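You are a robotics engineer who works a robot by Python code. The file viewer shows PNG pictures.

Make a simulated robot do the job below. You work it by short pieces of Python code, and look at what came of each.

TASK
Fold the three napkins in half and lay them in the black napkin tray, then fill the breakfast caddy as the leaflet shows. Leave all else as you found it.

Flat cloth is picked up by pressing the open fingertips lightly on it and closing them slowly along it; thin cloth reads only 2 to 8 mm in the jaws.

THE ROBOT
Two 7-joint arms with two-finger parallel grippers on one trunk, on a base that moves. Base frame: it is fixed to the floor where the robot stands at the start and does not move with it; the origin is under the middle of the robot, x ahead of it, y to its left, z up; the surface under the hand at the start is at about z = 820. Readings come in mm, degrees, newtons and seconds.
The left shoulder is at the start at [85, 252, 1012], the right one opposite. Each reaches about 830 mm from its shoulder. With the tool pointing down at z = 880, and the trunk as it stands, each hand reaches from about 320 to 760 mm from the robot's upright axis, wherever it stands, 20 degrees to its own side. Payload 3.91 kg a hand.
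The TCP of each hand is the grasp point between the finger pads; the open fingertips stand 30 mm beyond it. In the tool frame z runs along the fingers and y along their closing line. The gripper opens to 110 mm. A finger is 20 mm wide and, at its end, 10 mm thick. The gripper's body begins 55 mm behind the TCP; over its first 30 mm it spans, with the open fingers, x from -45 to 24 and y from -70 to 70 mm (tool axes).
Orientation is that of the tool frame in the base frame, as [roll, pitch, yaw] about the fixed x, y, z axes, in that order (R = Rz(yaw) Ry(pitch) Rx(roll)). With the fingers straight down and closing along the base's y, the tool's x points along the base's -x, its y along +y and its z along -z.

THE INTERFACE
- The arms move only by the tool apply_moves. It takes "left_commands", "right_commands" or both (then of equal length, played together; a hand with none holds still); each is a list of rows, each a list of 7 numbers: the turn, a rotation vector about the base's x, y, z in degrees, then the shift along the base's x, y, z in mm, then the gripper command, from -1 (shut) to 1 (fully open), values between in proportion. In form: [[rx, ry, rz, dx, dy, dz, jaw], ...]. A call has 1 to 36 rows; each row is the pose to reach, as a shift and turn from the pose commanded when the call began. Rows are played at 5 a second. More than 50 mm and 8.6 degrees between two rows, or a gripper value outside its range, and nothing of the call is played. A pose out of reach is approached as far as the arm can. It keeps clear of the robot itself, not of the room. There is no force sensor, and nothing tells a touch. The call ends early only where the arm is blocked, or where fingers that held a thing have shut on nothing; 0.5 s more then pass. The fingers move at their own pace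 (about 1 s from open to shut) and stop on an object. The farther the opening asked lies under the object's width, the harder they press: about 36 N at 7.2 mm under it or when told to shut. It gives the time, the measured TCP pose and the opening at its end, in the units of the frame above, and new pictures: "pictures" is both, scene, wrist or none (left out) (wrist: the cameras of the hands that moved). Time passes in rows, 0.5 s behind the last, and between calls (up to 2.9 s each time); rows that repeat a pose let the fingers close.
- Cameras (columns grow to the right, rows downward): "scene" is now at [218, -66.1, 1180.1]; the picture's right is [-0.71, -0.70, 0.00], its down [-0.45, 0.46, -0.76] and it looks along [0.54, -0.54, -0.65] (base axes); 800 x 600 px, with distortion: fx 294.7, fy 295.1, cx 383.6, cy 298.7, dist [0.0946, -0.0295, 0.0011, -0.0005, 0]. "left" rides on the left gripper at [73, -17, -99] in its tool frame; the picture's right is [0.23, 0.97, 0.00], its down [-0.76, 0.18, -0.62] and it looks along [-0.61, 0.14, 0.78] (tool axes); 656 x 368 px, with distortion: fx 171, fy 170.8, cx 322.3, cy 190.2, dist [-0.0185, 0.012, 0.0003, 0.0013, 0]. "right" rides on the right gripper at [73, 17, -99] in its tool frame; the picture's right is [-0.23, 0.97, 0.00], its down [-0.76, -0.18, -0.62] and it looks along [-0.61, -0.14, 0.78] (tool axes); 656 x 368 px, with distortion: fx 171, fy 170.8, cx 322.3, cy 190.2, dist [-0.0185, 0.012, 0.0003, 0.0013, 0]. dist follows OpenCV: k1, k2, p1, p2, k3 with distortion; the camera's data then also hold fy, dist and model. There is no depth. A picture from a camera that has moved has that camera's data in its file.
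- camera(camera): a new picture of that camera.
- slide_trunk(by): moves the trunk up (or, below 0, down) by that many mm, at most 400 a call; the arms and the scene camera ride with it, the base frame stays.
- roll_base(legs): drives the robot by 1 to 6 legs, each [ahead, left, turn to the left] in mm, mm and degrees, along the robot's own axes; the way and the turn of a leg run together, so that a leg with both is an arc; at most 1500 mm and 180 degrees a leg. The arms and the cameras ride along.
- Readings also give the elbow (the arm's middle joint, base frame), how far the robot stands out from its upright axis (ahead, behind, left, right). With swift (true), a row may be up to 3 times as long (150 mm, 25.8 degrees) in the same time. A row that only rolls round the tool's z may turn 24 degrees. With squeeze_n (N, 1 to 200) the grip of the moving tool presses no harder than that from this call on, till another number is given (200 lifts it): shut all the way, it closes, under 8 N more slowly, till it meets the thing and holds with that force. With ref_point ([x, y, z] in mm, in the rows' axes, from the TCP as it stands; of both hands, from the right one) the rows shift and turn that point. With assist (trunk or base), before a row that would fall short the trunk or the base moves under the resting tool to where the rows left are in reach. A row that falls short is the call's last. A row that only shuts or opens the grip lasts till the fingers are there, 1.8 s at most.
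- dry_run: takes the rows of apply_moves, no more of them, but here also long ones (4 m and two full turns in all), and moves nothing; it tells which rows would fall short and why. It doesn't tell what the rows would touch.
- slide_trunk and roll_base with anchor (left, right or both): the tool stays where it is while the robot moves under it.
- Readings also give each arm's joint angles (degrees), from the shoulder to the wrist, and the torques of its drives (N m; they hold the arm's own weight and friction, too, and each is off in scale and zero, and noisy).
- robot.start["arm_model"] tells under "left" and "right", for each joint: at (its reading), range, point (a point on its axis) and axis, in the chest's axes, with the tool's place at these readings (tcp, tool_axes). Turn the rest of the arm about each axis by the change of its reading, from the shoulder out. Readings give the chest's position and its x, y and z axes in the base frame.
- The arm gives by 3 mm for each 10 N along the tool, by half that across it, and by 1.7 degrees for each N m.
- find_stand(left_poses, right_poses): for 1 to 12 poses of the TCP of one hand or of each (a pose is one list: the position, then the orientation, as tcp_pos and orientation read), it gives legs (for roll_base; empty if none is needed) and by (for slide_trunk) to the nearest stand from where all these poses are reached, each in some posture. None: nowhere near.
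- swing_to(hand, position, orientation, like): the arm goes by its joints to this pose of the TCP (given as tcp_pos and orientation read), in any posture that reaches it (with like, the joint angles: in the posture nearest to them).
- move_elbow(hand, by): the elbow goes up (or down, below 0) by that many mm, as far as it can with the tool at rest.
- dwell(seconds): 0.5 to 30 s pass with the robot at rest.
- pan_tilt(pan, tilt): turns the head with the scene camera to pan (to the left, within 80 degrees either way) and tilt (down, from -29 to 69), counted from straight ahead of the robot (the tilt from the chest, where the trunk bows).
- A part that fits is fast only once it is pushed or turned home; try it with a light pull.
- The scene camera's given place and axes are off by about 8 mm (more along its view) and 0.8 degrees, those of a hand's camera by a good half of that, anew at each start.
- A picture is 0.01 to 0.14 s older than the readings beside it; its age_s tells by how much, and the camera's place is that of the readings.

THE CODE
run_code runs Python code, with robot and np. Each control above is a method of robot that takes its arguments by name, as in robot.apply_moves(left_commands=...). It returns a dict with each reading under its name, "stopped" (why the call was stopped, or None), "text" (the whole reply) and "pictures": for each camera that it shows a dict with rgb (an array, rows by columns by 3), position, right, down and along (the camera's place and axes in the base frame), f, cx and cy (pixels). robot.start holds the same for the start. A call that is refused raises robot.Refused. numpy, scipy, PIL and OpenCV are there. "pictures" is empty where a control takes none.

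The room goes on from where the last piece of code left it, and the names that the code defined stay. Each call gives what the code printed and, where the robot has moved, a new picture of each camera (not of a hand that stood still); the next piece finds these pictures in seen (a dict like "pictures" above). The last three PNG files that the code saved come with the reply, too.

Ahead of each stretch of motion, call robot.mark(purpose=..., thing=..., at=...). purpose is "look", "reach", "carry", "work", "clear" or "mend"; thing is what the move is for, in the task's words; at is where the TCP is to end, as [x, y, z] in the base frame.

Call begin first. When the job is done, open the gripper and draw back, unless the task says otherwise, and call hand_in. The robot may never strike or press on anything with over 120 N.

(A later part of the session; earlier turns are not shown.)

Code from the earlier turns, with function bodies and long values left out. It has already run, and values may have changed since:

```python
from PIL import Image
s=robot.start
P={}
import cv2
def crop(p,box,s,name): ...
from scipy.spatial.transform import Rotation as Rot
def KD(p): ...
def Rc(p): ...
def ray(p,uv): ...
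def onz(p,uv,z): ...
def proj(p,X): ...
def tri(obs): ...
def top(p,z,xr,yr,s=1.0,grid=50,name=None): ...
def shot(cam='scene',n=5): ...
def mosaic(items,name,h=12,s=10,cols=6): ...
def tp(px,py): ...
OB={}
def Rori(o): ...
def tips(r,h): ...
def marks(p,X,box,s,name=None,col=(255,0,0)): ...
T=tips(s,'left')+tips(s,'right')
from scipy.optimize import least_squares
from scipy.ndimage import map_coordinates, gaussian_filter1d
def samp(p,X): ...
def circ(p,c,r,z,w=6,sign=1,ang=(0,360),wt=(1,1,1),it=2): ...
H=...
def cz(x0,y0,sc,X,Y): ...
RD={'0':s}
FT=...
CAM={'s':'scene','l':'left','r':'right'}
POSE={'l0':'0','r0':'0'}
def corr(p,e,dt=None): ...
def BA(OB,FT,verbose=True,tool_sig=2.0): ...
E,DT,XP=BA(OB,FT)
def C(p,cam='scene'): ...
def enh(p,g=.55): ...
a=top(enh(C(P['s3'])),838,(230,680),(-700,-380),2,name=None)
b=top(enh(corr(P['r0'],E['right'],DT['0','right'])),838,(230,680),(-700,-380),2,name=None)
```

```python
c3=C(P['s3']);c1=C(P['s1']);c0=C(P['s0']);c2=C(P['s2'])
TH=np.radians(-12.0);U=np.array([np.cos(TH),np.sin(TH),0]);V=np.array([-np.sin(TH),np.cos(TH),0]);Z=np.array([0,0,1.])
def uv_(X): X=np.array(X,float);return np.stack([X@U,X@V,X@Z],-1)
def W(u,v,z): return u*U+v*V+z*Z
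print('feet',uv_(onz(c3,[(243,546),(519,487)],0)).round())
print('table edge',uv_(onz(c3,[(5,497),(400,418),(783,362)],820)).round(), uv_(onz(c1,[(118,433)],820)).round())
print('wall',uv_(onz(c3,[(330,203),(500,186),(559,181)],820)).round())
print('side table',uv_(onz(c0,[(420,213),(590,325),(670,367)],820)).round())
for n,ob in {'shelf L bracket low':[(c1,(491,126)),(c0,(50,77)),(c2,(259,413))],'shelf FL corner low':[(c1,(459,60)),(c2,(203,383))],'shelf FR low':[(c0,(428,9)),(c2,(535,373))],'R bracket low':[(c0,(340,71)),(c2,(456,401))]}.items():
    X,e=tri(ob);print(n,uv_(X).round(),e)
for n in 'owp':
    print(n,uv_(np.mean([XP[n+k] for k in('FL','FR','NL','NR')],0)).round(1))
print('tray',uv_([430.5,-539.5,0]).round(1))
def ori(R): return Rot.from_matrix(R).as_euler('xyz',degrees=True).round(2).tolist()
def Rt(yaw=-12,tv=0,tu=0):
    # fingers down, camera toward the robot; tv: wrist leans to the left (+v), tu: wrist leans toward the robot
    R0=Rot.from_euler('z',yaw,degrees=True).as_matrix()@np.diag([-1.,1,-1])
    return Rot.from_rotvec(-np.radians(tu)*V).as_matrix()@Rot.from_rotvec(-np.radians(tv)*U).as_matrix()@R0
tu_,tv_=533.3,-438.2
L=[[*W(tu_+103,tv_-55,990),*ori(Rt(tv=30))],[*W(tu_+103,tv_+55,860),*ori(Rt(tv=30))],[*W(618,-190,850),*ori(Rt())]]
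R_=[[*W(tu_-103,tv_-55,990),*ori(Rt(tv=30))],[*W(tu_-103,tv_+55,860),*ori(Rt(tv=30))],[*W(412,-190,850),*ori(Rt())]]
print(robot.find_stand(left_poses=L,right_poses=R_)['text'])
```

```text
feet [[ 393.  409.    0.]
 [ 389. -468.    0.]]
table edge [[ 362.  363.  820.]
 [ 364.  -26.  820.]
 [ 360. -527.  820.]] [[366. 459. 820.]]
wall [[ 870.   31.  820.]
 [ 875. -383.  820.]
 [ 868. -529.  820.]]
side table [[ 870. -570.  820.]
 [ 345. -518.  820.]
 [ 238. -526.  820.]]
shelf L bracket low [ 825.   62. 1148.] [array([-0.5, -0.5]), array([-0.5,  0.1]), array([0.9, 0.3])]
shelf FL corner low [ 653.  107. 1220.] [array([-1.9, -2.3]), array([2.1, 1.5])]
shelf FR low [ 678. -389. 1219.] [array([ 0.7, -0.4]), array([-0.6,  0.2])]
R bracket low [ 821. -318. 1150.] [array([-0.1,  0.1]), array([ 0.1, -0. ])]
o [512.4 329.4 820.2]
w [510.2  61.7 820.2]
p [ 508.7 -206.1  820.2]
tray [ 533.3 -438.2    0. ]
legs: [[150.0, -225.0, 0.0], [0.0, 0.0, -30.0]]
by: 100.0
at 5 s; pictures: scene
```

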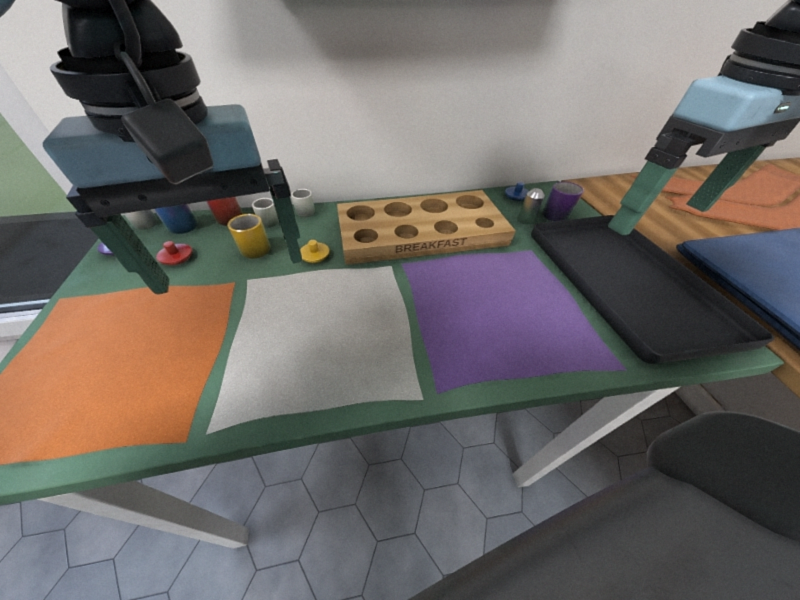

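```python
AM=s['arm_model']
def chest(r):
    return np.array(r['chest position'],float),np.array(r['chest axes'],float).T
def fk(h,q,ch):
    m=AM[h];R=np.eye(3);t=np.zeros(3);pts=[];axs=[]
    for i in range(7):
        p=np.array(m['point'][i]);a=np.array(m['axis'][i]);a=a/np.linalg.norm(a)
        pts.append(R@p+t);axs.append(R@a)
        Ri=Rot.from_rotvec(a*np.radians(q[i]-m['at'][i])).as_matrix()
        t=t+R@(p-Ri@p);R=R@Ri
    tcp=R@np.array(m['tcp'])+t;T=R@np.array(m['tool_axes']).T
    c,A=ch
    return c+A@tcp,A@T,np.array(pts)@A.T+c,np.array(axs)@A.T
for h in('left','right'):
    t,T_,pts,axs=fk(h,s[h+'_joint angles'],chest(s));print(t.round(1),ori(T_),pts.round(),axs.round(2))
def ring(c,n,r,N=40):
    n=np.array(n,float);n/=np.linalg.norm(n);a=np.cross(n,[.3,.5,.8]);a/=np.linalg.norm(a);b=np.cross(n,a)
    t=np.linspace(0,2*np.pi,N);return c+r*(np.cos(t)[:,None]*a+np.sin(t)[:,None]*b)
def armpts(r,p,h):
    t,T_,pts,axs=fk(h,r[h+'_joint angles'],chest(r))
    o=[ring(pts[5],pts[5]-p['position'],50)]
    for f in(0,.33,.6): 
        c=pts[3]+(pts[5]-pts[3])*f;o.append(ring(c,c-p['position'],65))
    return np.vstack(o)
marks(c1,armpts(s,c1,'left'),(0,0,800,300),2,'a.png')
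marks(c0,armpts(s,c0,'right'),(300,0,800,300),3,'b.png')
a=cv2.resize(P['s2']['rgb'][350:420,190:290],None,fx=7,fy=7,interpolation=cv2.INTER_CUBIC)
b=cv2.resize(P['s2']['rgb'][345:415,440:540],None,fx=7,fy=7,interpolation=cv2.INTER_CUBIC)
c=cv2.resize(P['s1']['rgb'][25:95,440:540],None,fx=7,fy=7,interpolation=cv2.INTER_CUBIC)
d=cv2.resize(P['s0']['rgb'][0:70,340:440],None,fx=7,fy=7,interpolation=cv2.INTER_CUBIC)
Image.fromarray(np.vstack([np.hstack([a,b]),np.hstack([c,d])])).save('c.png')
```

```text
[ 495.3   23.7 1003.9] [179.82, 0.16, -180.0] [[  85.  182. 1012.]
 [  85.  252. 1012.]
 [ 174.  278. 1051.]
 [ 387.  308. 1146.]
 [ 439.  223. 1169.]
 [ 495.   23. 1194.]
 [ 495.   23. 1139.]] [[ 0.   -1.    0.  ]
 [-0.4   0.    0.91]
 [-0.88 -0.26 -0.39]
 [ 0.4  -0.   -0.91]
 [-0.27  0.96 -0.12]
 [ 0.96  0.27  0.  ]
 [-0.   -0.    1.  ]]
[ 404.9 -444.7 1005.7] [179.74, 0.33, 179.81] [[  85. -182. 1012.]
 [  85. -252. 1012.]
 [  87. -345. 1050.]
 [ 121. -557. 1144.]
 [ 218. -538. 1170.]
 [ 404. -446. 1196.]
 [ 404. -445. 1141.]] [[ 0.   -1.    0.  ]
 [-1.    0.    0.05]
 [ 0.02 -0.93  0.37]
 [-0.3   0.35  0.89]
 [ 0.89  0.44  0.12]
 [ 0.45 -0.89 -0.  ]
 [ 0.01  0.   -1.  ]]
at 5 s; pictures: a.png, b.png, c.png
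```

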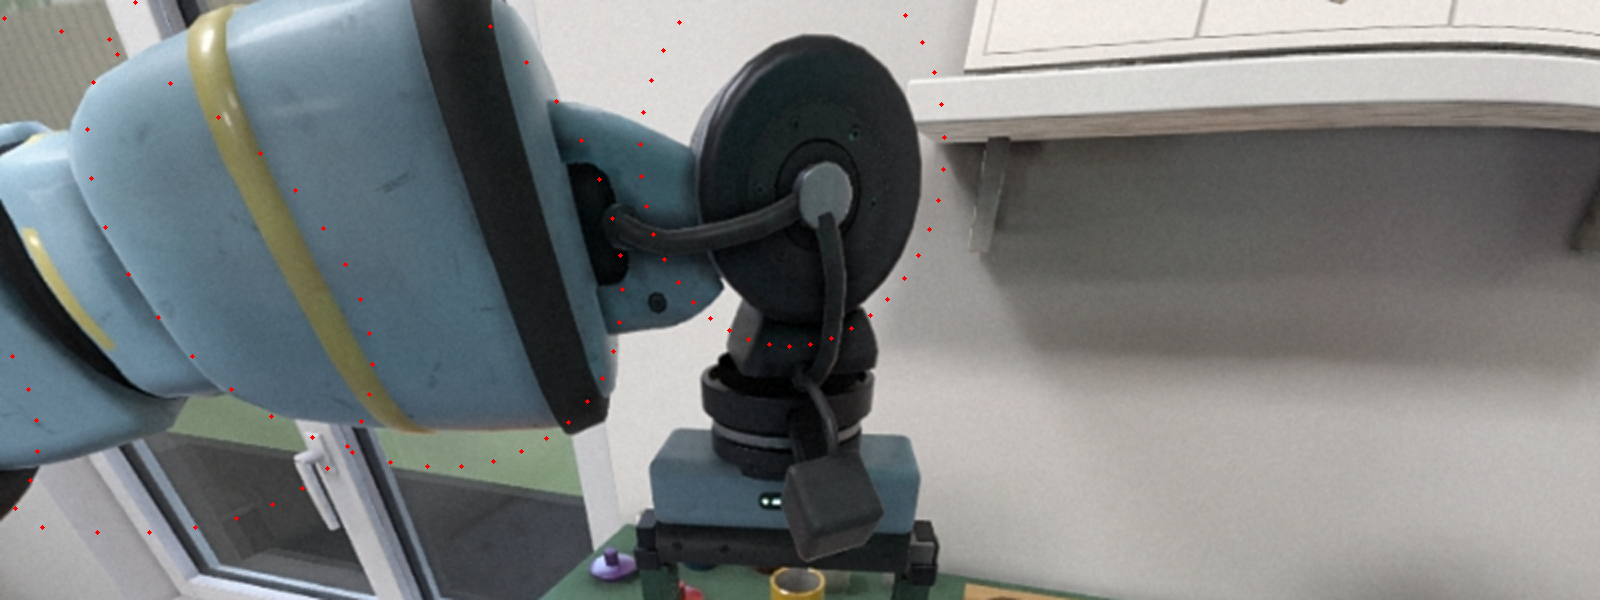

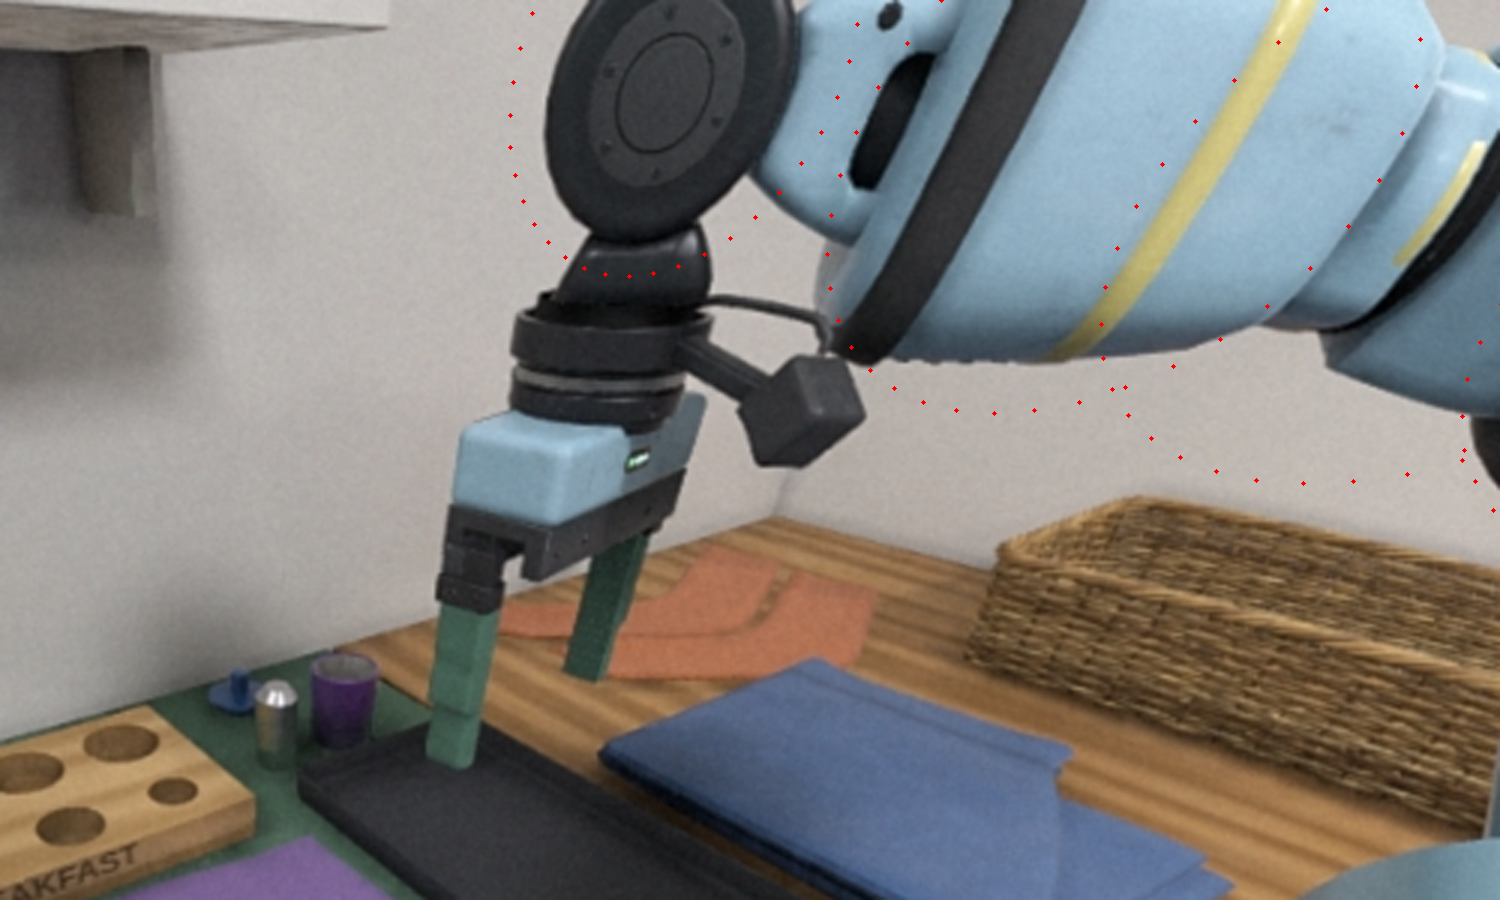

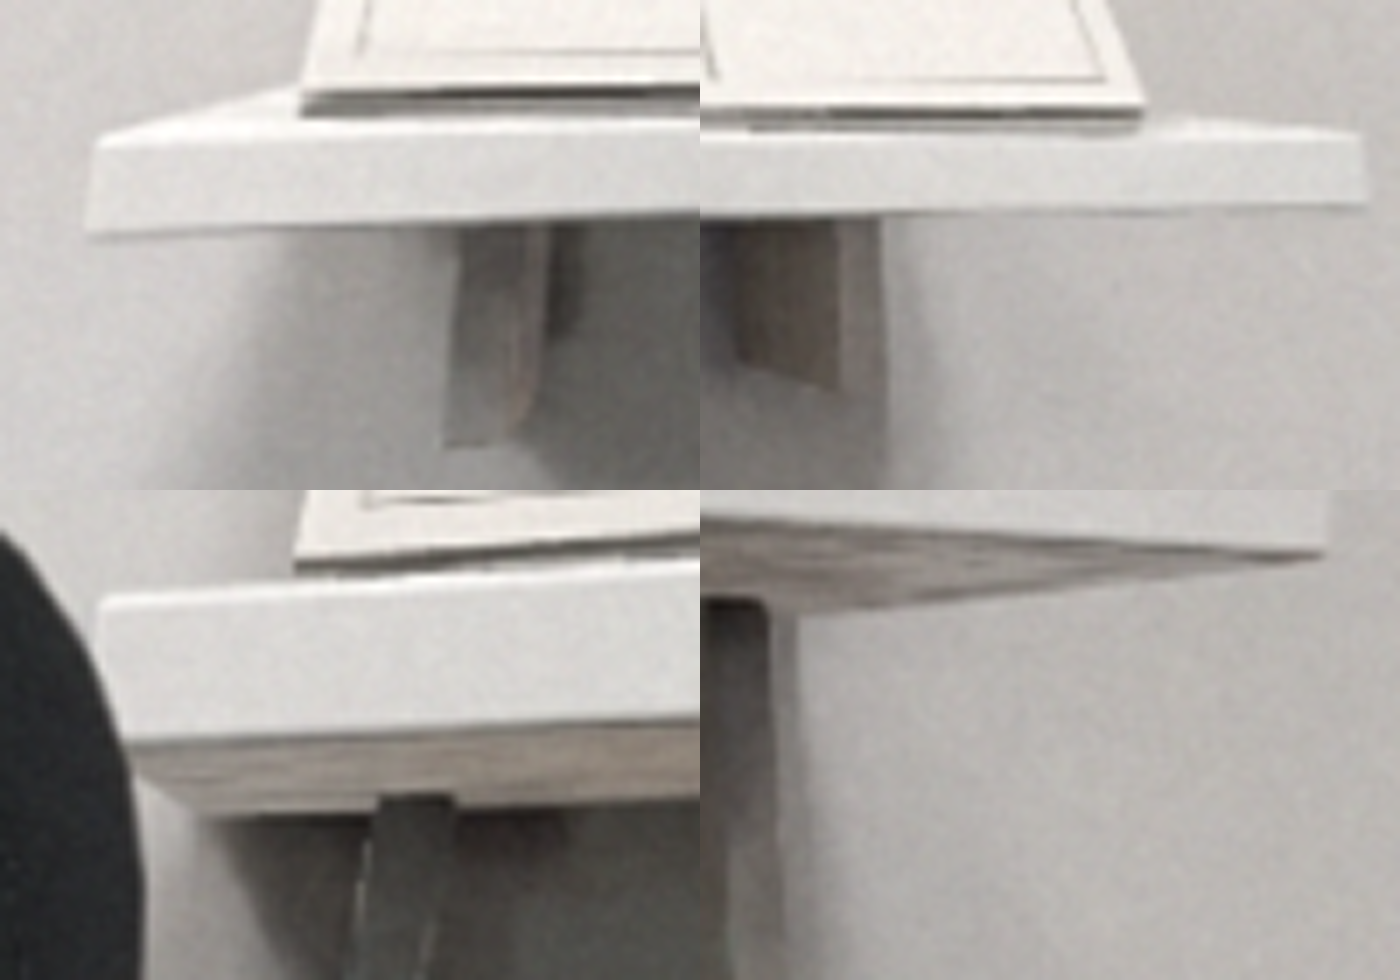

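```python
for n,ob in {'FL top':[(c2,cz(190,350,7,98,148)),(c1,cz(440,25,7,100,612-490))],'FR low':[(c2,cz(440,345,7,1368-700,205)),(c0,cz(340,0,7,1326-700,553-490))],
 'leaf L':[(c2,cz(190,350,7,300,115)),(c1,cz(440,25,7,294,577-490))]}.items():
    X,e=tri(ob);print(n,uv_(X).round(),e)
def onu(p,uv,u):
    d=ray(p,uv);c=np.array(p['position']);return c+d*((u-c@U)/(d@U))[:,None]
print('back low L',uv_(onu(c1,[cz(440,25,7,195,815-490)],872)).round(),'back low R',uv_(onu(c0,[cz(340,0,7,795-700,617-490)],872)).round())
for u in(660,690,720):
    print(u,uv_(onu(c2,[cz(190,350,7,84,238),cz(440,345,7,668,205)],u)).round().tolist(),uv_(onu(c1,[cz(440,25,7,125,742-490)],u)).round().tolist(),uv_(onu(c0,[cz(340,0,7,626,63)],u)).round().tolist())
```

```text
FL top [ 673.  115. 1234.] [array([0.2, 0.1]), array([-0.2, -0.2])]
FR low [ 672. -384. 1219.] [array([-0.,  0.]), array([ 0., -0.])]
leaf L [ 690.   88. 1238.] [array([-0.3, -0.2]), array([0.3, 0.3])]
back low L [[ 872.  114. 1217.]] back low R [[ 872. -378. 1217.]]
660 [[660.0, 113.0, 1221.0], [660.0, -373.0, 1220.0]] [[660.0, 107.0, 1218.0]] [[660.0, -374.0, 1218.0]]
690 [[690.0, 120.0, 1217.0], [690.0, -400.0, 1217.0]] [[690.0, 111.0, 1220.0]] [[690.0, -399.0, 1220.0]]
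720 [[720.0, 128.0, 1214.0], [720.0, -427.0, 1214.0]] [[720.0, 114.0, 1222.0]] [[720.0, -423.0, 1223.0]]
at 5 s; pictures: none, as the robot has not moved
```

```python
def Rz(d): return Rot.from_euler('z',d,degrees=True).as_matrix()
CH0=chest(s);B0=np.array([5.5,-2.1,0])
def chest_at(u,v,hd,dz=0):
    return W(u,v,0)+Rz(hd)@(CH0[0]-B0)+[0,0,dz],Rz(hd)@CH0[1]
def rodr(a,t):
    K=np.array([[0,-a[2],a[1]],[a[2],0,-a[0]],[-a[1],a[0],0]]);return np.eye(3)+np.sin(t)*K+(1-np.cos(t))*K@K
_A={h:[np.array(a)/np.linalg.norm(a) for a in AM[h]['axis']] for h in AM};_Pn={h:np.array(AM[h]['point']) for h in AM}
def fk(h,q,ch):
    m=AM[h];R=ch[1];t=ch[0];pts=np.zeros((7,3));axs=np.zeros((7,3))
    for i in range(7):
        p=_Pn[h][i];a=_A[h][i];pts[i]=R@p+t;axs[i]=R@a
        Ri=rodr(a,np.radians(q[i]-m['at'][i]));t=t+R@(p-Ri@p);R=R@Ri
    return R@np.array(m['tcp'])+t,R@np.array(m['tool_axes']).T,pts,axs
def ik(h,X,Rg,ch,q0,ez=None,it=60):
    q=np.array(q0,float);rg=np.array(AM[h]['range'])
    for k in range(it):
        t,T_,pts,axs=fk(h,q,ch)
        e=np.r_[X-t,200*Rot.from_matrix(Rg@T_.T).as_rotvec()]
        J=np.vstack([np.cross(axs,t-pts).T,200*axs.T])
        if ez is not None:
            j=np.cross(axs,pts[3]-pts)[:,2];j[3:]=0;J=np.vstack([J,.1*j]);e=np.r_[e,.1*(ez-pts[3,2])]
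        dq=np.degrees(np.linalg.solve(J.T@J+20*np.eye(7),J.T@e));m=np.abs(dq).max()
        if m>15:dq*=15/m
        q=np.clip(q+dq,rg[:,0],rg[:,1])
        if m<.02:break
    return q,np.linalg.norm(e[:6]),pts,np.min(np.minimum(q-rg[:,0],rg[:,1]-q))
def segd(a,b,c,d):
    t=np.linspace(0,1,12)[:,None];A=a+(b-a)*t;B=c+(d-c)*t
    return np.linalg.norm(A[:,None]-B[None],axis=2).min()
qL=s['left_joint angles'];qR=s['right_joint angles']
def ev(base,cases):
    ch=chest_at(*base)
    for n,(XL,RL,XR,RR) in cases.items():
        a=ik('left',XL,RL,ch,qL,ez=ch[0][2]+60);b=ik('right',XR,RR,ch,qR,ez=ch[0][2]+60)
        print('  ',n,'L',a[0].round().astype(int),'e%.0f m%.0f'%(a[1],a[3]),'R',b[0].round().astype(int),'e%.0f m%.0f'%(b[1],b[3]),'fore-wrist %.0f %.0f'%(segd(a[2][3],a[2][5],b[2][3],b[2][5]),segd(a[2][1],a[2][3],b[2][3],b[2][5])),'elb',uv_(a[2][3]).round(),uv_(b[2][3]).round())
def two(u,v,z,tv=0): return W(u+103,v,z),Rt(tv=tv),W(u-103,v,z),Rt(tv=tv)
cases={'p':two(509,-206,850),'pup':two(500,-206,995),'t0':two(525,-495,980,20),'t1':two(525,-380,865,30)}
for base in[(50,-150,-40),(100,-150,-35),(50,-100,-45),(100,-170,-25),(0,-150,-45)]:
    print(base);ev(base,cases)
print('white');
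for base in[(100,-150,-35),(50,0,-35),(50,100,-35)]:
    print(base);ev(base,{'w':two(510,62,850),'wup':two(500,62,995)})
```

```text
(50, -150, -40)
   p L [ 143   42 -109  103  -79   81  -94] e0 m27 R [-44 147  86 117  98 -81  90] e257 m0 fore-wrist 331 502 elb [ 561.   95. 1084.] [ 186. -682. 1066.]
   pup L [139  40 -79  97 -76 108 -92] e0 m7 R [ -46  147  114  113  108 -107   95] e279 m0 fore-wrist 356 538 elb [ 563.   83. 1084.] [ 184. -683. 1070.]
   t0 L [ 137   -4  -82   38  -82   85 -109] e0 m19 R [ -43  147  101  104   91 -115   49] e56 m0 fore-wrist 223 351 elb [ 501. -159. 1084.] [ 183. -681. 1080.]
   t1 L [ 140   28 -110   87  -71   49  -98] e0 m30 R [ -43  147   82  113   92 -108   77] e189 m0 fore-wrist 288 486 elb [ 565.   12. 1084.] [ 186. -682. 1069.]
(100, -150, -35)
   p L [ 141   35 -105  107  -79   81  -87] e0 m29 R [-44 147  87 126  98 -81  99] e203 m0 fore-wrist 269 461 elb [ 596.   99. 1084.] [ 282. -668. 1068.]
   pup L [138  33 -76 101 -75 108 -85] e0 m7 R [ -46  147  116  121  112 -107  105] e227 m0 fore-wrist 294 503 elb [ 598.   86. 1084.] [ 279. -670. 1071.]
   t0 L [ 137   -9  -80   43  -83   84 -103] e0 m14 R [ -42  143  102  119   99 -115   59] e22 m0 fore-wrist 196 313 elb [ 531. -147. 1084.] [ 259. -681. 1084.]
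   t1 L [ 139   21 -107   91  -76   49  -90] e0 m31 R [ -42  147   82  124   95 -109   86] e120 m0 fore-wrist 230 432 elb [ 597.   17. 1084.] [ 281. -668. 1072.]
(50, -100, -45)
   p L [ 143   42 -109  102  -78   81  -90] e0 m27 R [-44 147  85 116  98 -81  81] e242 m0 fore-wrist 335 508 elb [ 581.   98. 1084.] [ 139. -642. 1067.]
   pup L [139  40 -80  95 -77 108 -88] e0 m7 R [ -46  147  113  112  107 -107   86] e262 m0 fore-wrist 358 543 elb [ 581.   85. 1084.] [ 137. -643. 1070.]
   t0 L [ 137  -10  -76   21  -88   87 -115] e0 m13 R [ -43  147  100   98   87 -115   38] e75 m0 fore-wrist 233 341 elb [ 472. -174. 1084.] [ 137. -641. 1079.]
   t1 L [ 140   28 -111   84  -72   48  -95] e0 m30 R [ -43  147   81  111   87 -107   67] e187 m0 fore-wrist 299 495 elb [ 577.   15. 1084.] [ 139. -642. 1069.]
(100, -170, -25)
   p L [ 139   24 -103   99  -78   81  -94] e0 m31 R [-43 147  86 128  98 -81 106] e162 m0 fore-wrist 222 430 elb [ 559.   95. 1084.] [ 369. -649. 1070.]
   pup L [137  22 -75  93 -78 108 -93] e0 m7 R [ -46  147  116  123  113 -107  111] e188 m0 fore-wrist 245 469 elb [ 561.   83. 1084.] [ 366. -651. 1073.]
   t0 L [ 137  -23  -71   22  -89   87 -116] e81 m0 R [ -39  133  103  128  106 -115   69] e27 m0 fore-wrist 228 288 elb [ 478. -156. 1089.] [ 301. -704. 1085.]
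   t1 L [ 139    9 -106   82  -69   49 -100] e0 m31 R [ -42  147   81  129   99 -109   94] e71 m0 fore-wrist 200 377 elb [ 558.   11. 1084.] [ 367. -649. 1076.]
(0, -150, -45)
   p L [ 145   48 -113   98  -78   81 -101] e0 m25 R [-45 147  86 109  98 -81  84] e324 m0 fore-wrist 408 541 elb [ 525.   87. 1084.] [  90. -692. 1063.]
   pup L [141  47 -83  92 -78 108 -99] e0 m7 R [ -46  147  113  107  105 -107   89] e344 m0 fore-wrist 431 573 elb [ 527.   76. 1084.] [  87. -693. 1068.]
   t0 L [ 137    1  -82   29  -82   86 -117] e0 m24 R [ -44  147  100   92   86 -115   42] e166 m0 fore-wrist 306 420 elb [ 464. -180. 1084.] [  88. -691. 1074.]
   t1 L [ 142   34 -113   82  -66   49 -107] e0 m28 R [ -44  147   81  104   89 -107   71] e273 m0 fore-wrist 370 543 elb [ 531.    3. 1084.] [  89. -692. 1065.]
white
(100, -150, -35)
   w L [ 170   79 -147  128  -82   84 -115] e94 m0 R [-47 147  92 123  94 -84 138] e509 m0 fore-wrist 497 478 elb [ 466.  323. 1050.] [ 284. -669. 1056.]
   wup L [ 170   78 -112  120  -67  108 -113] e32 m0 R [ -48  147  121  123  109 -109  152] e545 m0 fore-wrist 531 519 elb [ 469.  316. 1074.] [ 280. -671. 1063.]
(50, 0, -35)
   w L [ 147   53 -113  110  -80   81 -103] e0 m23 R [-45 147  88 117  96 -82 108] e351 m0 fore-wrist 386 505 elb [ 514.  351. 1084.] [ 233. -519. 1062.]
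   wup L [ 142   52  -82  104  -74  108 -101] e0 m7 R [ -47  147  116  115  107 -107  115] e376 m0 fore-wrist 414 542 elb [ 518.  341. 1084.] [ 230. -520. 1067.]
(50, 100, -35)
   w L [ 142   37 -108  100  -78   81  -98] e0 m28 R [-44 147  86 117  98 -81  94] e241 m0 fore-wrist 306 493 elb [ 544.  360. 1084.] [ 232. -418. 1066.]
   wup L [138  35 -79  94 -78 108 -96] e0 m7 R [ -46  147  114  114  108 -107   99] e264 m0 fore-wrist 331 528 elb [ 546.  348. 1084.] [ 230. -420. 1070.]
at 5 s; pictures: none, as the robot has not moved
```

```python
def ang(a,p,q):
    p=p-a*(a@p);q=q-a*(a@q);return np.arctan2(a@np.cross(p,q),p@q)
def dec3(R,a1,a2,a3):
    q=R@a3;p=a3;c=a1@a2
    al=(c*(a2@p)-a1@q)/(c*c-1);be=(c*(a1@q)-a2@p)/(c*c-1);n=np.cross(a1,a2)
    g2=(1-al*al-be*be-2*al*be*c)/(n@n)
    if g2<0:return []
    out=[]
    for g in(np.sqrt(g2),-np.sqrt(g2)):
        z=al*a1+be*a2+g*n;t2=ang(a2,p,z);t1=ang(a1,z,q)
        R3=(rodr(a1,t1)@rodr(a2,t2)).T@R;k=np.cross(a3,a2);out.append((t1,t2,ang(a3,k,R3@k)))
    return out
def wrap(x): return (x+180)%360-180
def allik(h,X,Rg,ch,step=6):
    m=AM[h];A=_A[h];Pn=_Pn[h];at=np.array(m['at']);rg=np.array(m['range'])
    Rc_=ch[1].T@Rg@np.linalg.inv(np.array(m['tool_axes']).T);Uu,_,Vv=np.linalg.svd(Rc_);Rc_=Uu@Vv
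    w=ch[1].T@(X-ch[0])-Rc_@(np.array(m['tcp'])-Pn[5])-Pn[1];d=np.linalg.norm(w)
    q4s=np.arange(rg[3,0],rg[3,1]+.1,2.)
    if h not in allik.c: allik.c[h]=np.array([np.linalg.norm(Pn[3]+rodr(A[3],np.radians(t-at[3]))@(Pn[5]-Pn[3])-Pn[1]) for t in q4s])
    ds=allik.c[h];i0=ds.argmax()
    if d>ds.max() or d<ds[-1]:return []
    q4=np.interp(d,ds[i0:][::-1],q4s[i0:][::-1]);R4=rodr(A[3],np.radians(q4-at[3]))
    w0=Pn[3]+R4@(Pn[5]-Pn[3])-Pn[1];ax=np.cross(w0,w);ax/=np.linalg.norm(ax);Ra=rodr(ax,ang(ax,w0,w));out=[]
    for sw in np.radians(np.arange(0,360,step)):
        Rs=rodr(w/d,sw)@Ra
        for t in dec3(Rs,*A[:3]):
            q3=wrap(at[:3]+np.degrees(t))
            if (q3<rg[:3,0]).any() or (q3>rg[:3,1]).any():continue
            for t2 in dec3((Rs@R4).T@Rc_,*A[4:]):
                q=np.r_[q3,q4,wrap(at[4:]+np.degrees(t2))];mg=np.min(np.minimum(q-rg[:,0],rg[:,1]-q))
                if mg>=0: out.append((q,mg,ch[0]+ch[1]@(Pn[1]+Rs@(Pn[3]-Pn[1]))))
    return out
allik.c={}
def best(h,X,Rg,ch,sg=None):
    sg=sg or (1 if h=='left' else -1)
    S=[x for x in allik(h,X,Rg,ch) if x[0][5]*sg>0]
    if not S:return None
    b=max(S,key=lambda x:x[1]);return b,min(x[2][2] for x in S),max(x[2][2] for x in S)
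def ev(base,cases):
    ch=chest_at(*base)
    for n,(XL,RL,XR,RR) in cases.items():
        o=[];pp=[]
        for h,X,R in(('left',XL,RL),('right',XR,RR)):
            b=best(h,X,R,ch)
            if b is None:o.append(h+' none');continue
            o.append('%s %s m%.0f elb %s z %.0f..%.0f'%(h[0],b[0][0].round().astype(int).tolist(),b[0][1],uv_(b[0][2]).round().astype(int).tolist(),b[1],b[2]));pp.append(fk(h,b[0][0],ch)[2])
        print('  ',n,' | '.join(o),'d %.0f'%segd(pp[0][3],pp[0][5],pp[1][3],pp[1][5]) if len(pp)==2 else '')
for base in[(50,-150,-40,0),(50,-150,-40,100),(100,-150,-35,100),(50,-100,-45,100)]:
    print(base);ev(base,cases)
print('white');
for base in[(50,0,-35,100),(50,100,-35,100)]:
    print(base);ev(base,{'w':two(510,62,850),'wup':two(500,62,995)})
```

```text
(50, -150, -40, 0)
   p l [136, 43, -100, 103, -83, 86, -93] m29 elb [565, 99, 1057] z 939..1203 | r [132, -6, -91, 102, 97, -87, 80] m17 elb [321, -502, 1052] z 936..1213 d 204
   pup l [153, 40, -99, 97, -68, 97, -96] m17 elb [545, 93, 1136] z 1052..1215 | r [151, -5, -83, 95, 117, -92, 75] m18 elb [289, -494, 1162] z 1057..1235 d 203
   t0 l [140, -3, -92, 38, -72, 81, -110] m20 elb [498, -156, 1098] z 1015..1153 | r [155, 25, -101, 103, 103, -101, 46] m14 elb [192, -636, 1167] z 1099..1227 d 187
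   t1 l [123, 30, -85, 87, -89, 65, -95] m47 elb [573, 18, 1007] z 823..1186 | r [150, 2, -110, 105, 99, -95, 69] m20 elb [283, -537, 1141] z 1048..1226 d 203
(50, -150, -40, 100)
   p l [127, 42, -106, 102, -91, 76, -92] m39 elb [570, 90, 1115] z 936..1238 | r [111, -6, -91, 100, 76, -93, 78] m17 elb [313, -500, 1030] z 926..1255 d 204
   pup l [140, 43, -97, 104, -79, 91, -92] m24 elb [562, 100, 1176] z 1058..1305 | r [140, -5, -89, 102, 104, -86, 79] m18 elb [312, -503, 1197] z 1080..1319 d 204
   t0 l [129, 1, -89, 48, -82, 74, -105] m24 elb [521, -141, 1138] z 1035..1226 | r [146, 25, -107, 109, 94, -93, 52] m22 elb [211, -647, 1218] z 1119..1321 d 194
   t1 l [115, 29, -89, 85, -95, 56, -97] m52 elb [569, 17, 1059] z 877..1218 | r [137, -1, -116, 103, 88, -91, 74] m22 elb [307, -535, 1169] z 1054..1279 d 202
(100, -150, -35, 100)
   p l [129, 35, -107, 106, -91, 74, -86] m38 elb [605, 91, 1123] z 937..1263 | r [114, 1, -95, 115, 78, -90, 92] m24 elb [387, -514, 1045] z 925..1299 d 206
   pup l [141, 36, -97, 108, -77, 88, -86] m27 elb [595, 103, 1188] z 1066..1318 | r [145, 1, -91, 117, 108, -80, 91] m24 elb [373, -511, 1228] z 1072..1337 d 206
   t0 l [130, -6, -91, 52, -82, 73, -100] m17 elb [550, -132, 1143] z 1027..1243 | r [150, 37, -109, 125, 95, -94, 61] m19 elb [247, -676, 1223] z 1141..1297 d 199
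   t1 l [116, 22, -92, 89, -98, 54, -89] m45 elb [602, 21, 1064] z 868..1240 | r [143, 5, -121, 119, 91, -86, 86] m25 elb [372, -538, 1199] z 1074..1309 d 205
(50, -100, -45, 100)
   p l [127, 42, -105, 100, -91, 76, -89] m39 elb [589, 93, 1114] z 937..1235 | r [110, -3, -90, 101, 75, -94, 70] m20 elb [275, -485, 1027] z 942..1267 d 206
   pup l [145, 42, -105, 102, -75, 86, -89] m25 elb [577, 101, 1198] z 1059..1303 | r [139, -3, -89, 103, 103, -88, 72] m20 elb [275, -490, 1191] z 1074..1331 d 205
   t0 l [129, -2, -88, 38, -83, 75, -108] m21 elb [510, -146, 1136] z 1062..1201 | r [145, 24, -106, 102, 91, -92, 42] m23 elb [175, -607, 1210] z 1116..1323 d 190
   t1 l [114, 29, -88, 82, -97, 56, -94] m52 elb [581, 19, 1057] z 883..1212 | r [136, 1, -116, 101, 84, -90, 66] m24 elb [268, -515, 1165] z 1052..1282 d 204
white
(50, 0, -35, 100)
   w l [129, 53, -108, 109, -92, 75, -102] m35 elb [524, 347, 1119] z 930..1248 | r [105, -21, -89, 87, 71, -97, 83] m2 elb [343, -238, 1010] z 940..1112 d 197
   wup l [141, 55, -98, 111, -79, 92, -101] m23 elb [514, 357, 1169] z 1069..1326 | r [145, -20, -91, 89, 109, -83, 85] m3 elb [343, -241, 1214] z 1110..1286 d 197
(50, 100, -35, 100)
   w l [127, 37, -105, 98, -91, 76, -96] m39 elb [553, 356, 1114] z 940..1233 | r [110, -4, -90, 103, 75, -94, 83] m19 elb [339, -239, 1027] z 940..1270 d 202
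   wup l [145, 37, -104, 100, -75, 86, -97] m25 elb [539, 364, 1201] z 1064..1303 | r [139, -3, -89, 105, 104, -87, 85] m20 elb [340, -241, 1195] z 1076..1320 d 202
at 5 s; pictures: none, as the robot has not moved
```

```python
cl0=corr(P['l0'],E['left'],DT['0','left'])
ims=[top(p,0,(-600,1200),(-900,1700),.27,grid=200) for p in(c3,c1,c0,cl0)]
Image.fromarray(np.vstack([np.hstack(ims[:2]),np.hstack(ims[2:])])).save('a.png')
```

```text
at 5 s; pictures: a.png
```

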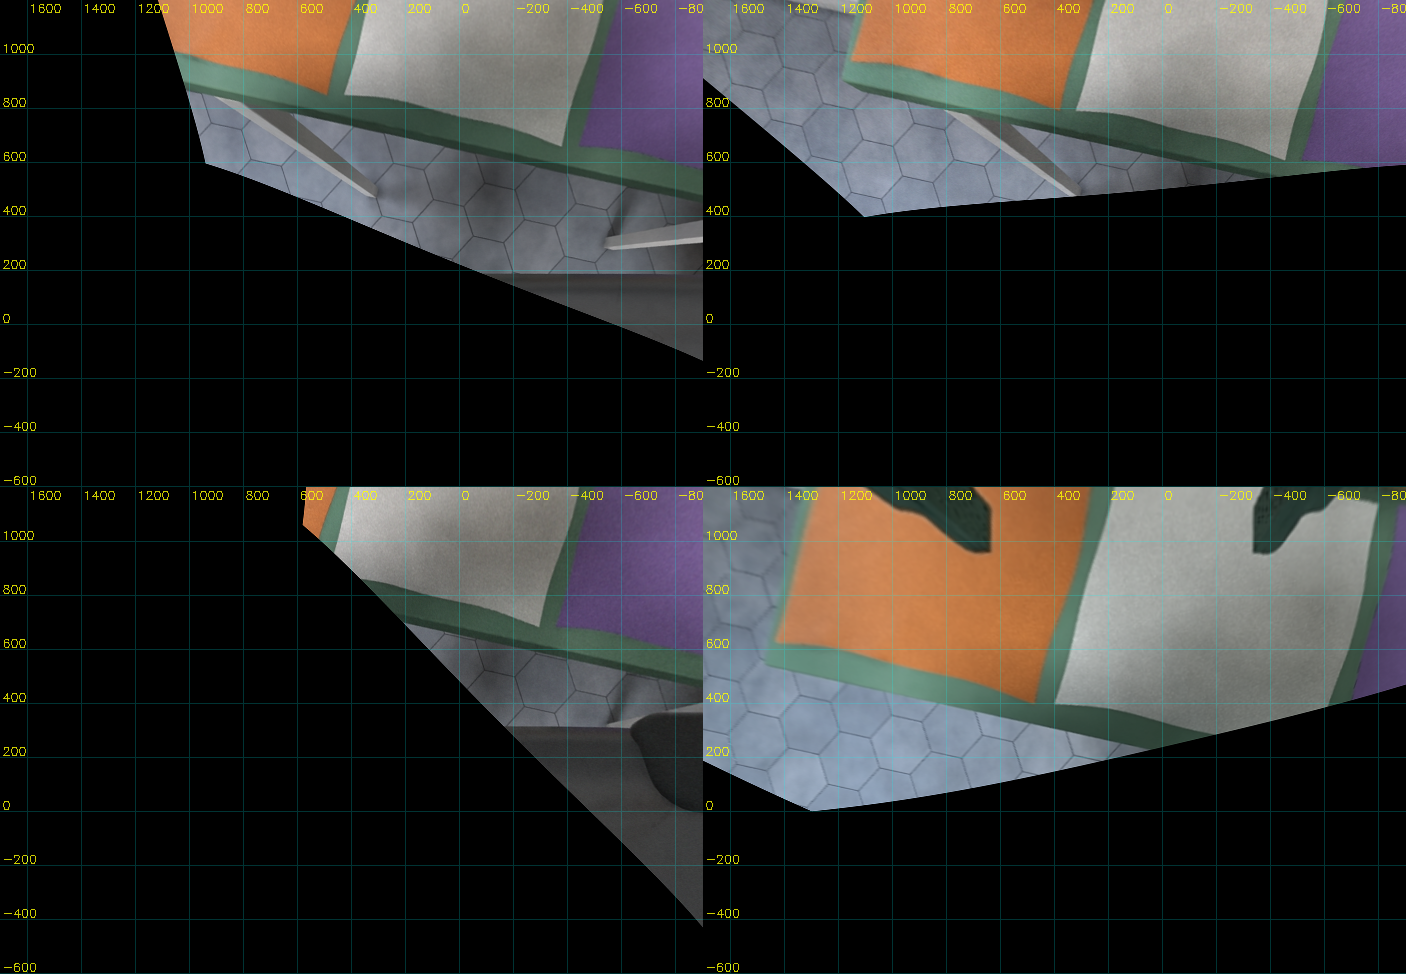

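```python
b=onz(c0,[(622,221),(796,279)],820);print('basket foot',uv_(b).round())
d=ray(c0,(633,183))[0];t=np.linalg.norm((b[0]-c0['position'])[:2])/np.linalg.norm(d[:2]);print('rim',uv_(c0['position']+t*d).round())
print('towel',uv_(onz(c0,[(500,251),(640,326),(710,295),(572,220)],835)).round())
for base in[(50,-125,-37,0),(40,-140,-35,0),(70,-140,-33,0)]:
    print(base);ev(base,{'p':two(509,-206,850),'pup':two(495,-206,995),'t0':two(522,-500,985,15),'t1':two(522,-380,865,30)})
```

```text
basket foot [[ 521. -975.  820.]
 [ 204. -977.  820.]]
rim [ 540. -969.  915.]
towel [[ 578. -567.  835.]
 [ 298. -560.  835.]
 [ 273. -745.  835.]
 [ 582. -844.  835.]]
(50, -125, -37, 0)
   p l [140, 33, -106, 96, -78, 81, -95] m30 elb [556, 95, 1080] z 926..1207 | r [130, 1, -90, 107, 95, -89, 81] m24 elb [327, -504, 1043] z 922..1215 d 203
   pup l [152, 32, -98, 91, -67, 96, -96] m18 elb [537, 93, 1142] z 1062..1216 | r [149, 2, -82, 102, 116, -94, 77] m21 elb [298, -498, 1153] z 1065..1233 d 202
   t0 left none | r [157, 34, -102, 105, 105, -99, 42] m13 elb [175, -640, 1159] z 1091..1201 
   t1 l [124, 21, -85, 79, -88, 64, -97] m44 elb [559, 16, 1009] z 842..1171 | r [149, 10, -111, 110, 97, -96, 70] m19 elb [284, -540, 1138] z 1066..1230 d 202
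(40, -140, -35, 0)
   p l [139, 32, -105, 94, -78, 82, -98] m31 elb [539, 92, 1078] z 927..1203 | r [130, 0, -90, 105, 95, -89, 82] m23 elb [332, -506, 1043] z 924..1226 d 200
   pup l [151, 31, -98, 89, -68, 96, -100] m19 elb [520, 89, 1141] z 1062..1213 | r [149, 1, -82, 100, 115, -94, 78] m21 elb [303, -500, 1152] z 1065..1231 d 199
   t0 left none | r [157, 34, -102, 106, 106, -100, 44] m13 elb [183, -650, 1159] z 1091..1202 
   t1 l [124, 19, -85, 77, -87, 65, -101] m42 elb [543, 12, 1009] z 847..1166 | r [149, 9, -111, 109, 98, -96, 71] m19 elb [291, -544, 1138] z 1066..1229 d 198
(70, -140, -33, 0)
   p l [135, 31, -99, 98, -82, 85, -93] m30 elb [565, 98, 1062] z 928..1212 | r [135, 3, -93, 113, 98, -84, 88] m26 elb [366, -510, 1070] z 918..1224 d 203
   pup l [152, 29, -97, 92, -66, 95, -96] m18 elb [540, 95, 1148] z 1066..1222 | r [150, 5, -81, 108, 117, -93, 85] m20 elb [336, -508, 1157] z 1066..1240 d 203
   t0 left none | r [160, 41, -103, 114, 108, -100, 48] m10 elb [197, -665, 1161] z 1113..1226 
   t1 l [129, 17, -92, 81, -83, 59, -96] m40 elb [565, 18, 1032] z 838..1186 | r [150, 13, -111, 118, 100, -96, 77] m19 elb [321, -554, 1145] z 1069..1226 d 202
at 5 s; pictures: none, as the robot has not moved
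```

```python
for base in[(75,-165,-38,0),(70,-170,-42,0),(80,-180,-38,0)]:
    print(base);ev(base,{'p':two(509,-206,850),'pup':two(495,-206,995),'t0':two(522,-505,975,25),'t0v':two(522,-490,960,0),'t1':two(522,-380,865,30)})
```

```text
(75, -165, -38, 0)
   p l [137, 43, -101, 108, -82, 85, -90] m30 elb [581, 100, 1062] z 939..1212 | r [133, -6, -91, 107, 97, -86, 86] m17 elb [357, -510, 1057] z 935..1223 d 205
   pup l [154, 40, -98, 103, -66, 96, -92] m16 elb [559, 97, 1141] z 1053..1223 | r [149, -4, -78, 102, 115, -94, 84] m19 elb [331, -506, 1150] z 1062..1230 d 204
   t0 l [141, 1, -93, 54, -71, 73, -102] m24 elb [537, -132, 1100] z 970..1189 | r [156, 28, -101, 113, 102, -104, 53] m11 elb [219, -658, 1167] z 1120..1212 d 197
   t0v left none | r [150, 37, -95, 111, 112, -92, 48] m20 elb [192, -698, 1127] z 1031..1196 
   t1 l [119, 29, -79, 93, -94, 68, -91] m47 elb [591, 19, 988] z 812..1199 | r [151, 3, -109, 112, 102, -94, 76] m19 elb [315, -549, 1150] z 1053..1225 d 205
(70, -170, -42, 0)
   p l [138, 50, -101, 112, -83, 86, -90] m29 elb [584, 101, 1059] z 932..1197 | r [134, -11, -91, 102, 98, -85, 82] m12 elb [335, -505, 1062] z 923..1218 d 205
   pup l [155, 47, -99, 106, -66, 97, -91] m15 elb [565, 97, 1134] z 1066..1238 | r [154, -8, -83, 97, 119, -89, 77] m15 elb [297, -499, 1175] z 1070..1231 d 205
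   t0 l [135, 9, -81, 62, -84, 79, -96] m32 elb [563, -132, 1073] z 948..1202 | r [156, 22, -101, 108, 102, -103, 51] m12 elb [207, -648, 1171] z 1125..1232 d 202
   t0v l [139, -8, -92, 33, -79, 100, -108] m15 elb [502, -213, 1092] z 1041..1137 | r [149, 30, -95, 106, 112, -91, 45] m21 elb [183, -688, 1133] z 1039..1219 d 189
   t1 l [118, 36, -77, 98, -95, 69, -89] m46 elb [599, 19, 984] z 807..1192 | r [151, -2, -109, 107, 102, -93, 72] m19 elb [296, -541, 1150] z 1057..1221 d 205
(80, -180, -38, 0)
   p l [138, 46, -101, 111, -82, 85, -90] m30 elb [582, 100, 1062] z 936..1198 | r [134, -8, -91, 106, 98, -85, 88] m15 elb [365, -511, 1061] z 917..1209 d 205
   pup l [155, 43, -98, 105, -66, 96, -92] m15 elb [561, 97, 1140] z 1050..1224 | r [150, -7, -78, 101, 116, -93, 85] m16 elb [337, -508, 1155] z 1068..1234 d 204
   t0 l [141, 5, -93, 60, -72, 72, -99] m28 elb [552, -128, 1103] z 953..1205 | r [157, 26, -101, 114, 104, -104, 56] m11 elb [228, -666, 1173] z 1125..1216 d 200
   t0v l [140, -14, -92, 28, -78, 100, -111] m9 elb [490, -219, 1091] z 1043..1129 | r [150, 36, -95, 113, 113, -91, 50] m20 elb [201, -708, 1132] z 1035..1201 d 185
   t1 l [119, 32, -79, 97, -94, 68, -90] m47 elb [596, 19, 987] z 810..1205 | r [152, 1, -109, 112, 103, -94, 77] m18 elb [324, -551, 1153] z 1056..1227 d 205
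at 5 s; pictures: none, as the robot has not moved
```

```python
def show(r,keys=('time_s','stopped','left_tcp_pos','left_orientation','left_grip_width','right_tcp_pos','right_orientation','right_grip_width','left_joint angles','right_joint angles','left_elbow','right_elbow','robot x, y, heading','chest position')):
    print({k:r.get(k) for k in keys})
robot.mark(purpose='reach',thing='purple napkin',at=[495,23,1004])
r=robot.slide_trunk(by=140,anchor='both');cur=r
print(r['text'])
```

```text
time_s: 7.4
left_tcp_pos: [495.6, 23.7, 1003.1]
left_orientation: [179.9, 0.1, -180.0]
left_grip_width: 110.0
left_joint angles: [130.1, 14.8, -100.6, 90.7, -76.4, 83.3, -106.2]
left_joint torques: [16.96, 0.81, 8.59, -1.53, 0.18, 0.05, 0.07]
left_elbow: [381.8, 309.0, 1222.9]
right_tcp_pos: [405.0, -444.6, 1005.4]
right_orientation: [179.7, 0.3, 179.8]
right_grip_width: 110.0
right_joint angles: [8.4, 109.3, 13.7, 114.7, 105.2, -78.0, 28.6]
right_joint torques: [8.54, 10.51, 6.27, -2.63, 0.16, 0.01, -0.15]
right_elbow: [123.9, -564.0, 1250.0]
trunk travel left (down, up): [-412.0, 102.0]
robot x, y, heading: [5.5, -2.1, 0.0]
stands out: [540.0, 290.0, 370.0, 640.0]
chest position: [43.3, -0.0, 1155.5]
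chest axes: [[0.9001, 0.0, -0.4357], [0.0, 1.0, 0.0], [0.4357, 0.0, 0.9001]]
head pan, tilt: [-22.0, 47.9]
at 7 s; pictures: scene
```

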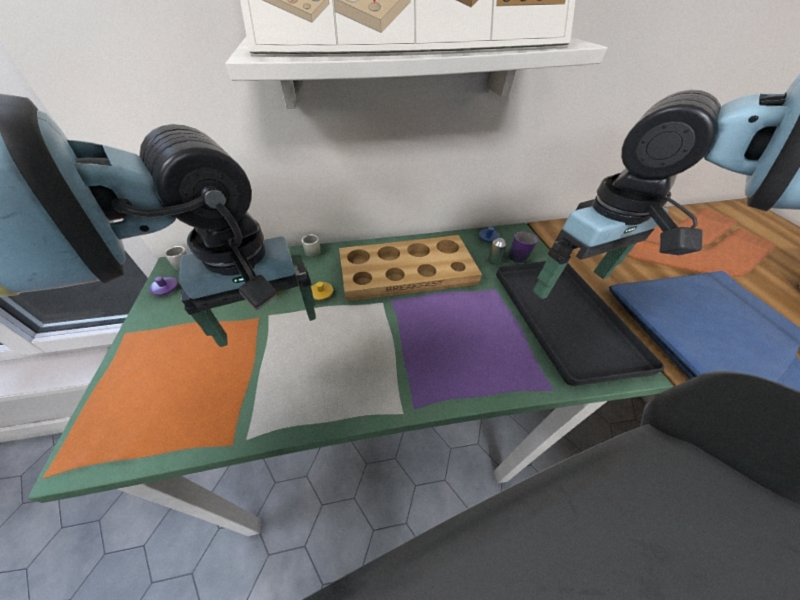

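```python
P['s4']=shot();RD['1']=cur;c4=C(P['s4']);print(P['s4']['position'],P['s4']['along'])
CH0=chest(cur)
print([(n,np.round(proj(c4,XP[n])[0],1).tolist()) for n in XP if n[0]!='H'])
mosaic([(n,P['s4'],proj(c4,XP[n])[0]) for n in XP if n[0]!='H'],'a.png')
for base in[(72,-162,-40,0),(90,-175,-38,0),(100,-175,-35,0)]:
    print(base);ev(base,{'p':two(509,-206,850),'pup':two(495,-206,995),'t0':two(522,-505,975,25),'t0v':two(522,-490,960,0),'t1':two(522,-380,865,30)})
```

```text
[ 189.3  -32.3 1311.8] [ 0.6213 -0.2512 -0.7422]
[('oFL', [124.4, 332.5]), ('oFR', [258.4, 317.1]), ('oNL', [42.0, 477.7]), ('oNR', [232.3, 445.0]), ('pFL', [390.4, 299.9]), ('pFR', [495.2, 288.3]), ('pNL', [413.2, 409.0]), ('pNR', [553.4, 390.3]), ('wFL', [267.9, 314.8]), ('wFR', [382.6, 302.1]), ('wNL', [245.6, 439.6]), ('wNR', [402.9, 413.7])]
(72, -162, -40, 0)
   p l [113, 42, -104, 100, -95, 75, -92] m40 elb [570, 88, 1124] z 934..1245 | r [93, -6, -90, 99, 68, -96, 75] m17 elb [301, -495, 1020] z 942..1249 d 204
   pup l [138, 42, -112, 106, -76, 79, -92] m32 elb [557, 96, 1236] z 1068..1340 | r [123, -6, -89, 105, 97, -89, 82] m17 elb [321, -506, 1187] z 1068..1378 d 204
   t0 l [115, 3, -88, 53, -87, 67, -104] m26 elb [530, -131, 1142] z 1032..1244 | r [140, 21, -117, 110, 91, -86, 56] m29 elb [223, -632, 1264] z 1141..1368 d 196
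   t0v left none | r [128, 33, -105, 109, 98, -79, 45] m35 elb [185, -684, 1204] z 1032..1347 
   t1 l [101, 29, -87, 84, -99, 54, -97] m52 elb [565, 15, 1068] z 897..1226 | r [123, -1, -117, 102, 83, -91, 75] m22 elb [312, -535, 1175] z 1062..1286 d 202
(90, -175, -38, 0)
   p l [114, 41, -106, 104, -96, 74, -90] m40 elb [580, 88, 1129] z 933..1252 | r [93, -5, -91, 103, 68, -96, 81] m18 elb [329, -504, 1019] z 938..1255 d 205
   pup l [133, 42, -105, 109, -79, 83, -90] m32 elb [570, 100, 1217] z 1069..1347 | r [123, -5, -89, 108, 97, -88, 88] m18 elb [350, -512, 1191] z 1069..1386 d 205
   t0 l [115, 4, -89, 59, -87, 66, -100] m27 elb [548, -126, 1145] z 1017..1259 | r [142, 23, -118, 116, 92, -86, 61] m28 elb [245, -648, 1271] z 1143..1379 d 199
   t0v l [116, -17, -91, 23, -89, 90, -114] m6 elb [473, -222, 1149] z 1120..1178 | r [136, 35, -113, 115, 100, -73, 50] m29 elb [205, -696, 1234] z 1028..1358 d 179
   t1 l [101, 28, -89, 88, -100, 54, -94] m51 elb [577, 17, 1071] z 889..1234 | r [124, 0, -118, 107, 85, -91, 81] m23 elb [341, -544, 1179] z 1062..1294 d 203
(100, -175, -35, 0)
   p l [114, 37, -106, 102, -95, 74, -90] m41 elb [581, 88, 1129] z 935..1251 | r [97, -2, -94, 107, 71, -92, 86] m21 elb [358, -511, 1037] z 931..1274 d 205
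   pup l [133, 38, -105, 108, -79, 82, -90] m33 elb [570, 99, 1221] z 1074..1363 | r [123, -3, -88, 113, 97, -88, 92] m20 elb [373, -514, 1189] z 1063..1392 d 205
   t0 l [116, -1, -90, 55, -86, 66, -101] m22 elb [541, -128, 1146] z 1025..1258 | r [138, 30, -114, 122, 89, -92, 65] m22 elb [260, -669, 1248] z 1140..1385 d 198
   t0v left none | r [137, 40, -114, 120, 99, -73, 52] m24 elb [215, -706, 1234] z 1046..1346 
   t1 l [102, 24, -90, 86, -100, 53, -95] m47 elb [576, 17, 1072] z 893..1244 | r [124, 3, -119, 112, 84, -91, 85] m24 elb [363, -549, 1180] z 1083..1308 d 203
at 7 s; pictures: a.png
```

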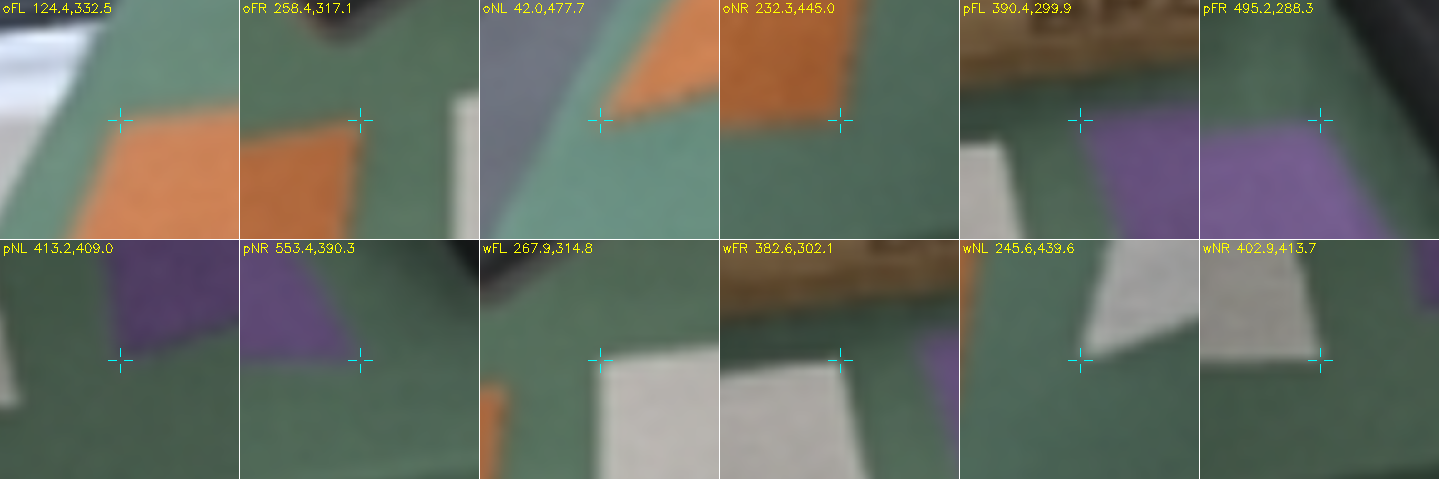

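```python
def leg_to(u,v,hd):
    x,y,h=cur['robot x, y, heading'];d=Rz(-h)@(W(u,v,0)-[x,y,0]);th=np.radians(wrap(hd-h))
    if abs(th)>1e-3:
        Vm=np.array([[np.sin(th),-(1-np.cos(th))],[1-np.cos(th),np.sin(th)]])/th;d=np.linalg.solve(Vm,d[:2])
    return [round(float(d[0]),1),round(float(d[1]),1),round(float(np.degrees(th)),1)]
lg=leg_to(82,-172,-39.5);print(lg,W(82,-172,0))
robot.mark(purpose='reach',thing='purple napkin',at=W(612,-206,850).round().tolist())
cur=robot.roll_base(legs=[lg]);show(cur);print(cur['stands out'])
cur=robot.pan_tilt(pan=12,tilt=52)
```

```text
[100.5, -162.5, -39.5] [  44.44729244 -185.29014597    0.        ]
{'time_s': 9.5, 'stopped': None, 'left_tcp_pos': [435.8, -481.4, 1003.8], 'left_orientation': [179.7, 0.1, 140.9], 'left_grip_width': 110.0, 'right_tcp_pos': [70.0, -787.7, 1004.9], 'right_orientation': [179.5, 0.4, 140.7], 'right_grip_width': 110.0, 'left_joint angles': [130.2, 14.8, -100.6, 90.6, -76.3, 83.4, -106.2], 'right_joint angles': [8.6, 109.2, 13.7, 114.7, 105.2, -78.1, 28.5], 'left_elbow': [527.1, -187.1, 1222.8], 'right_elbow': [-223.0, -701.7, 1249.2], 'robot x, y, heading': [36.1, -189.4, -39.1], 'chest position': [69.7, -215.0, 1155.3]}
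[540.0, 290.0, 370.0, 640.0]
at 11 s; pictures: scene, right, left
```

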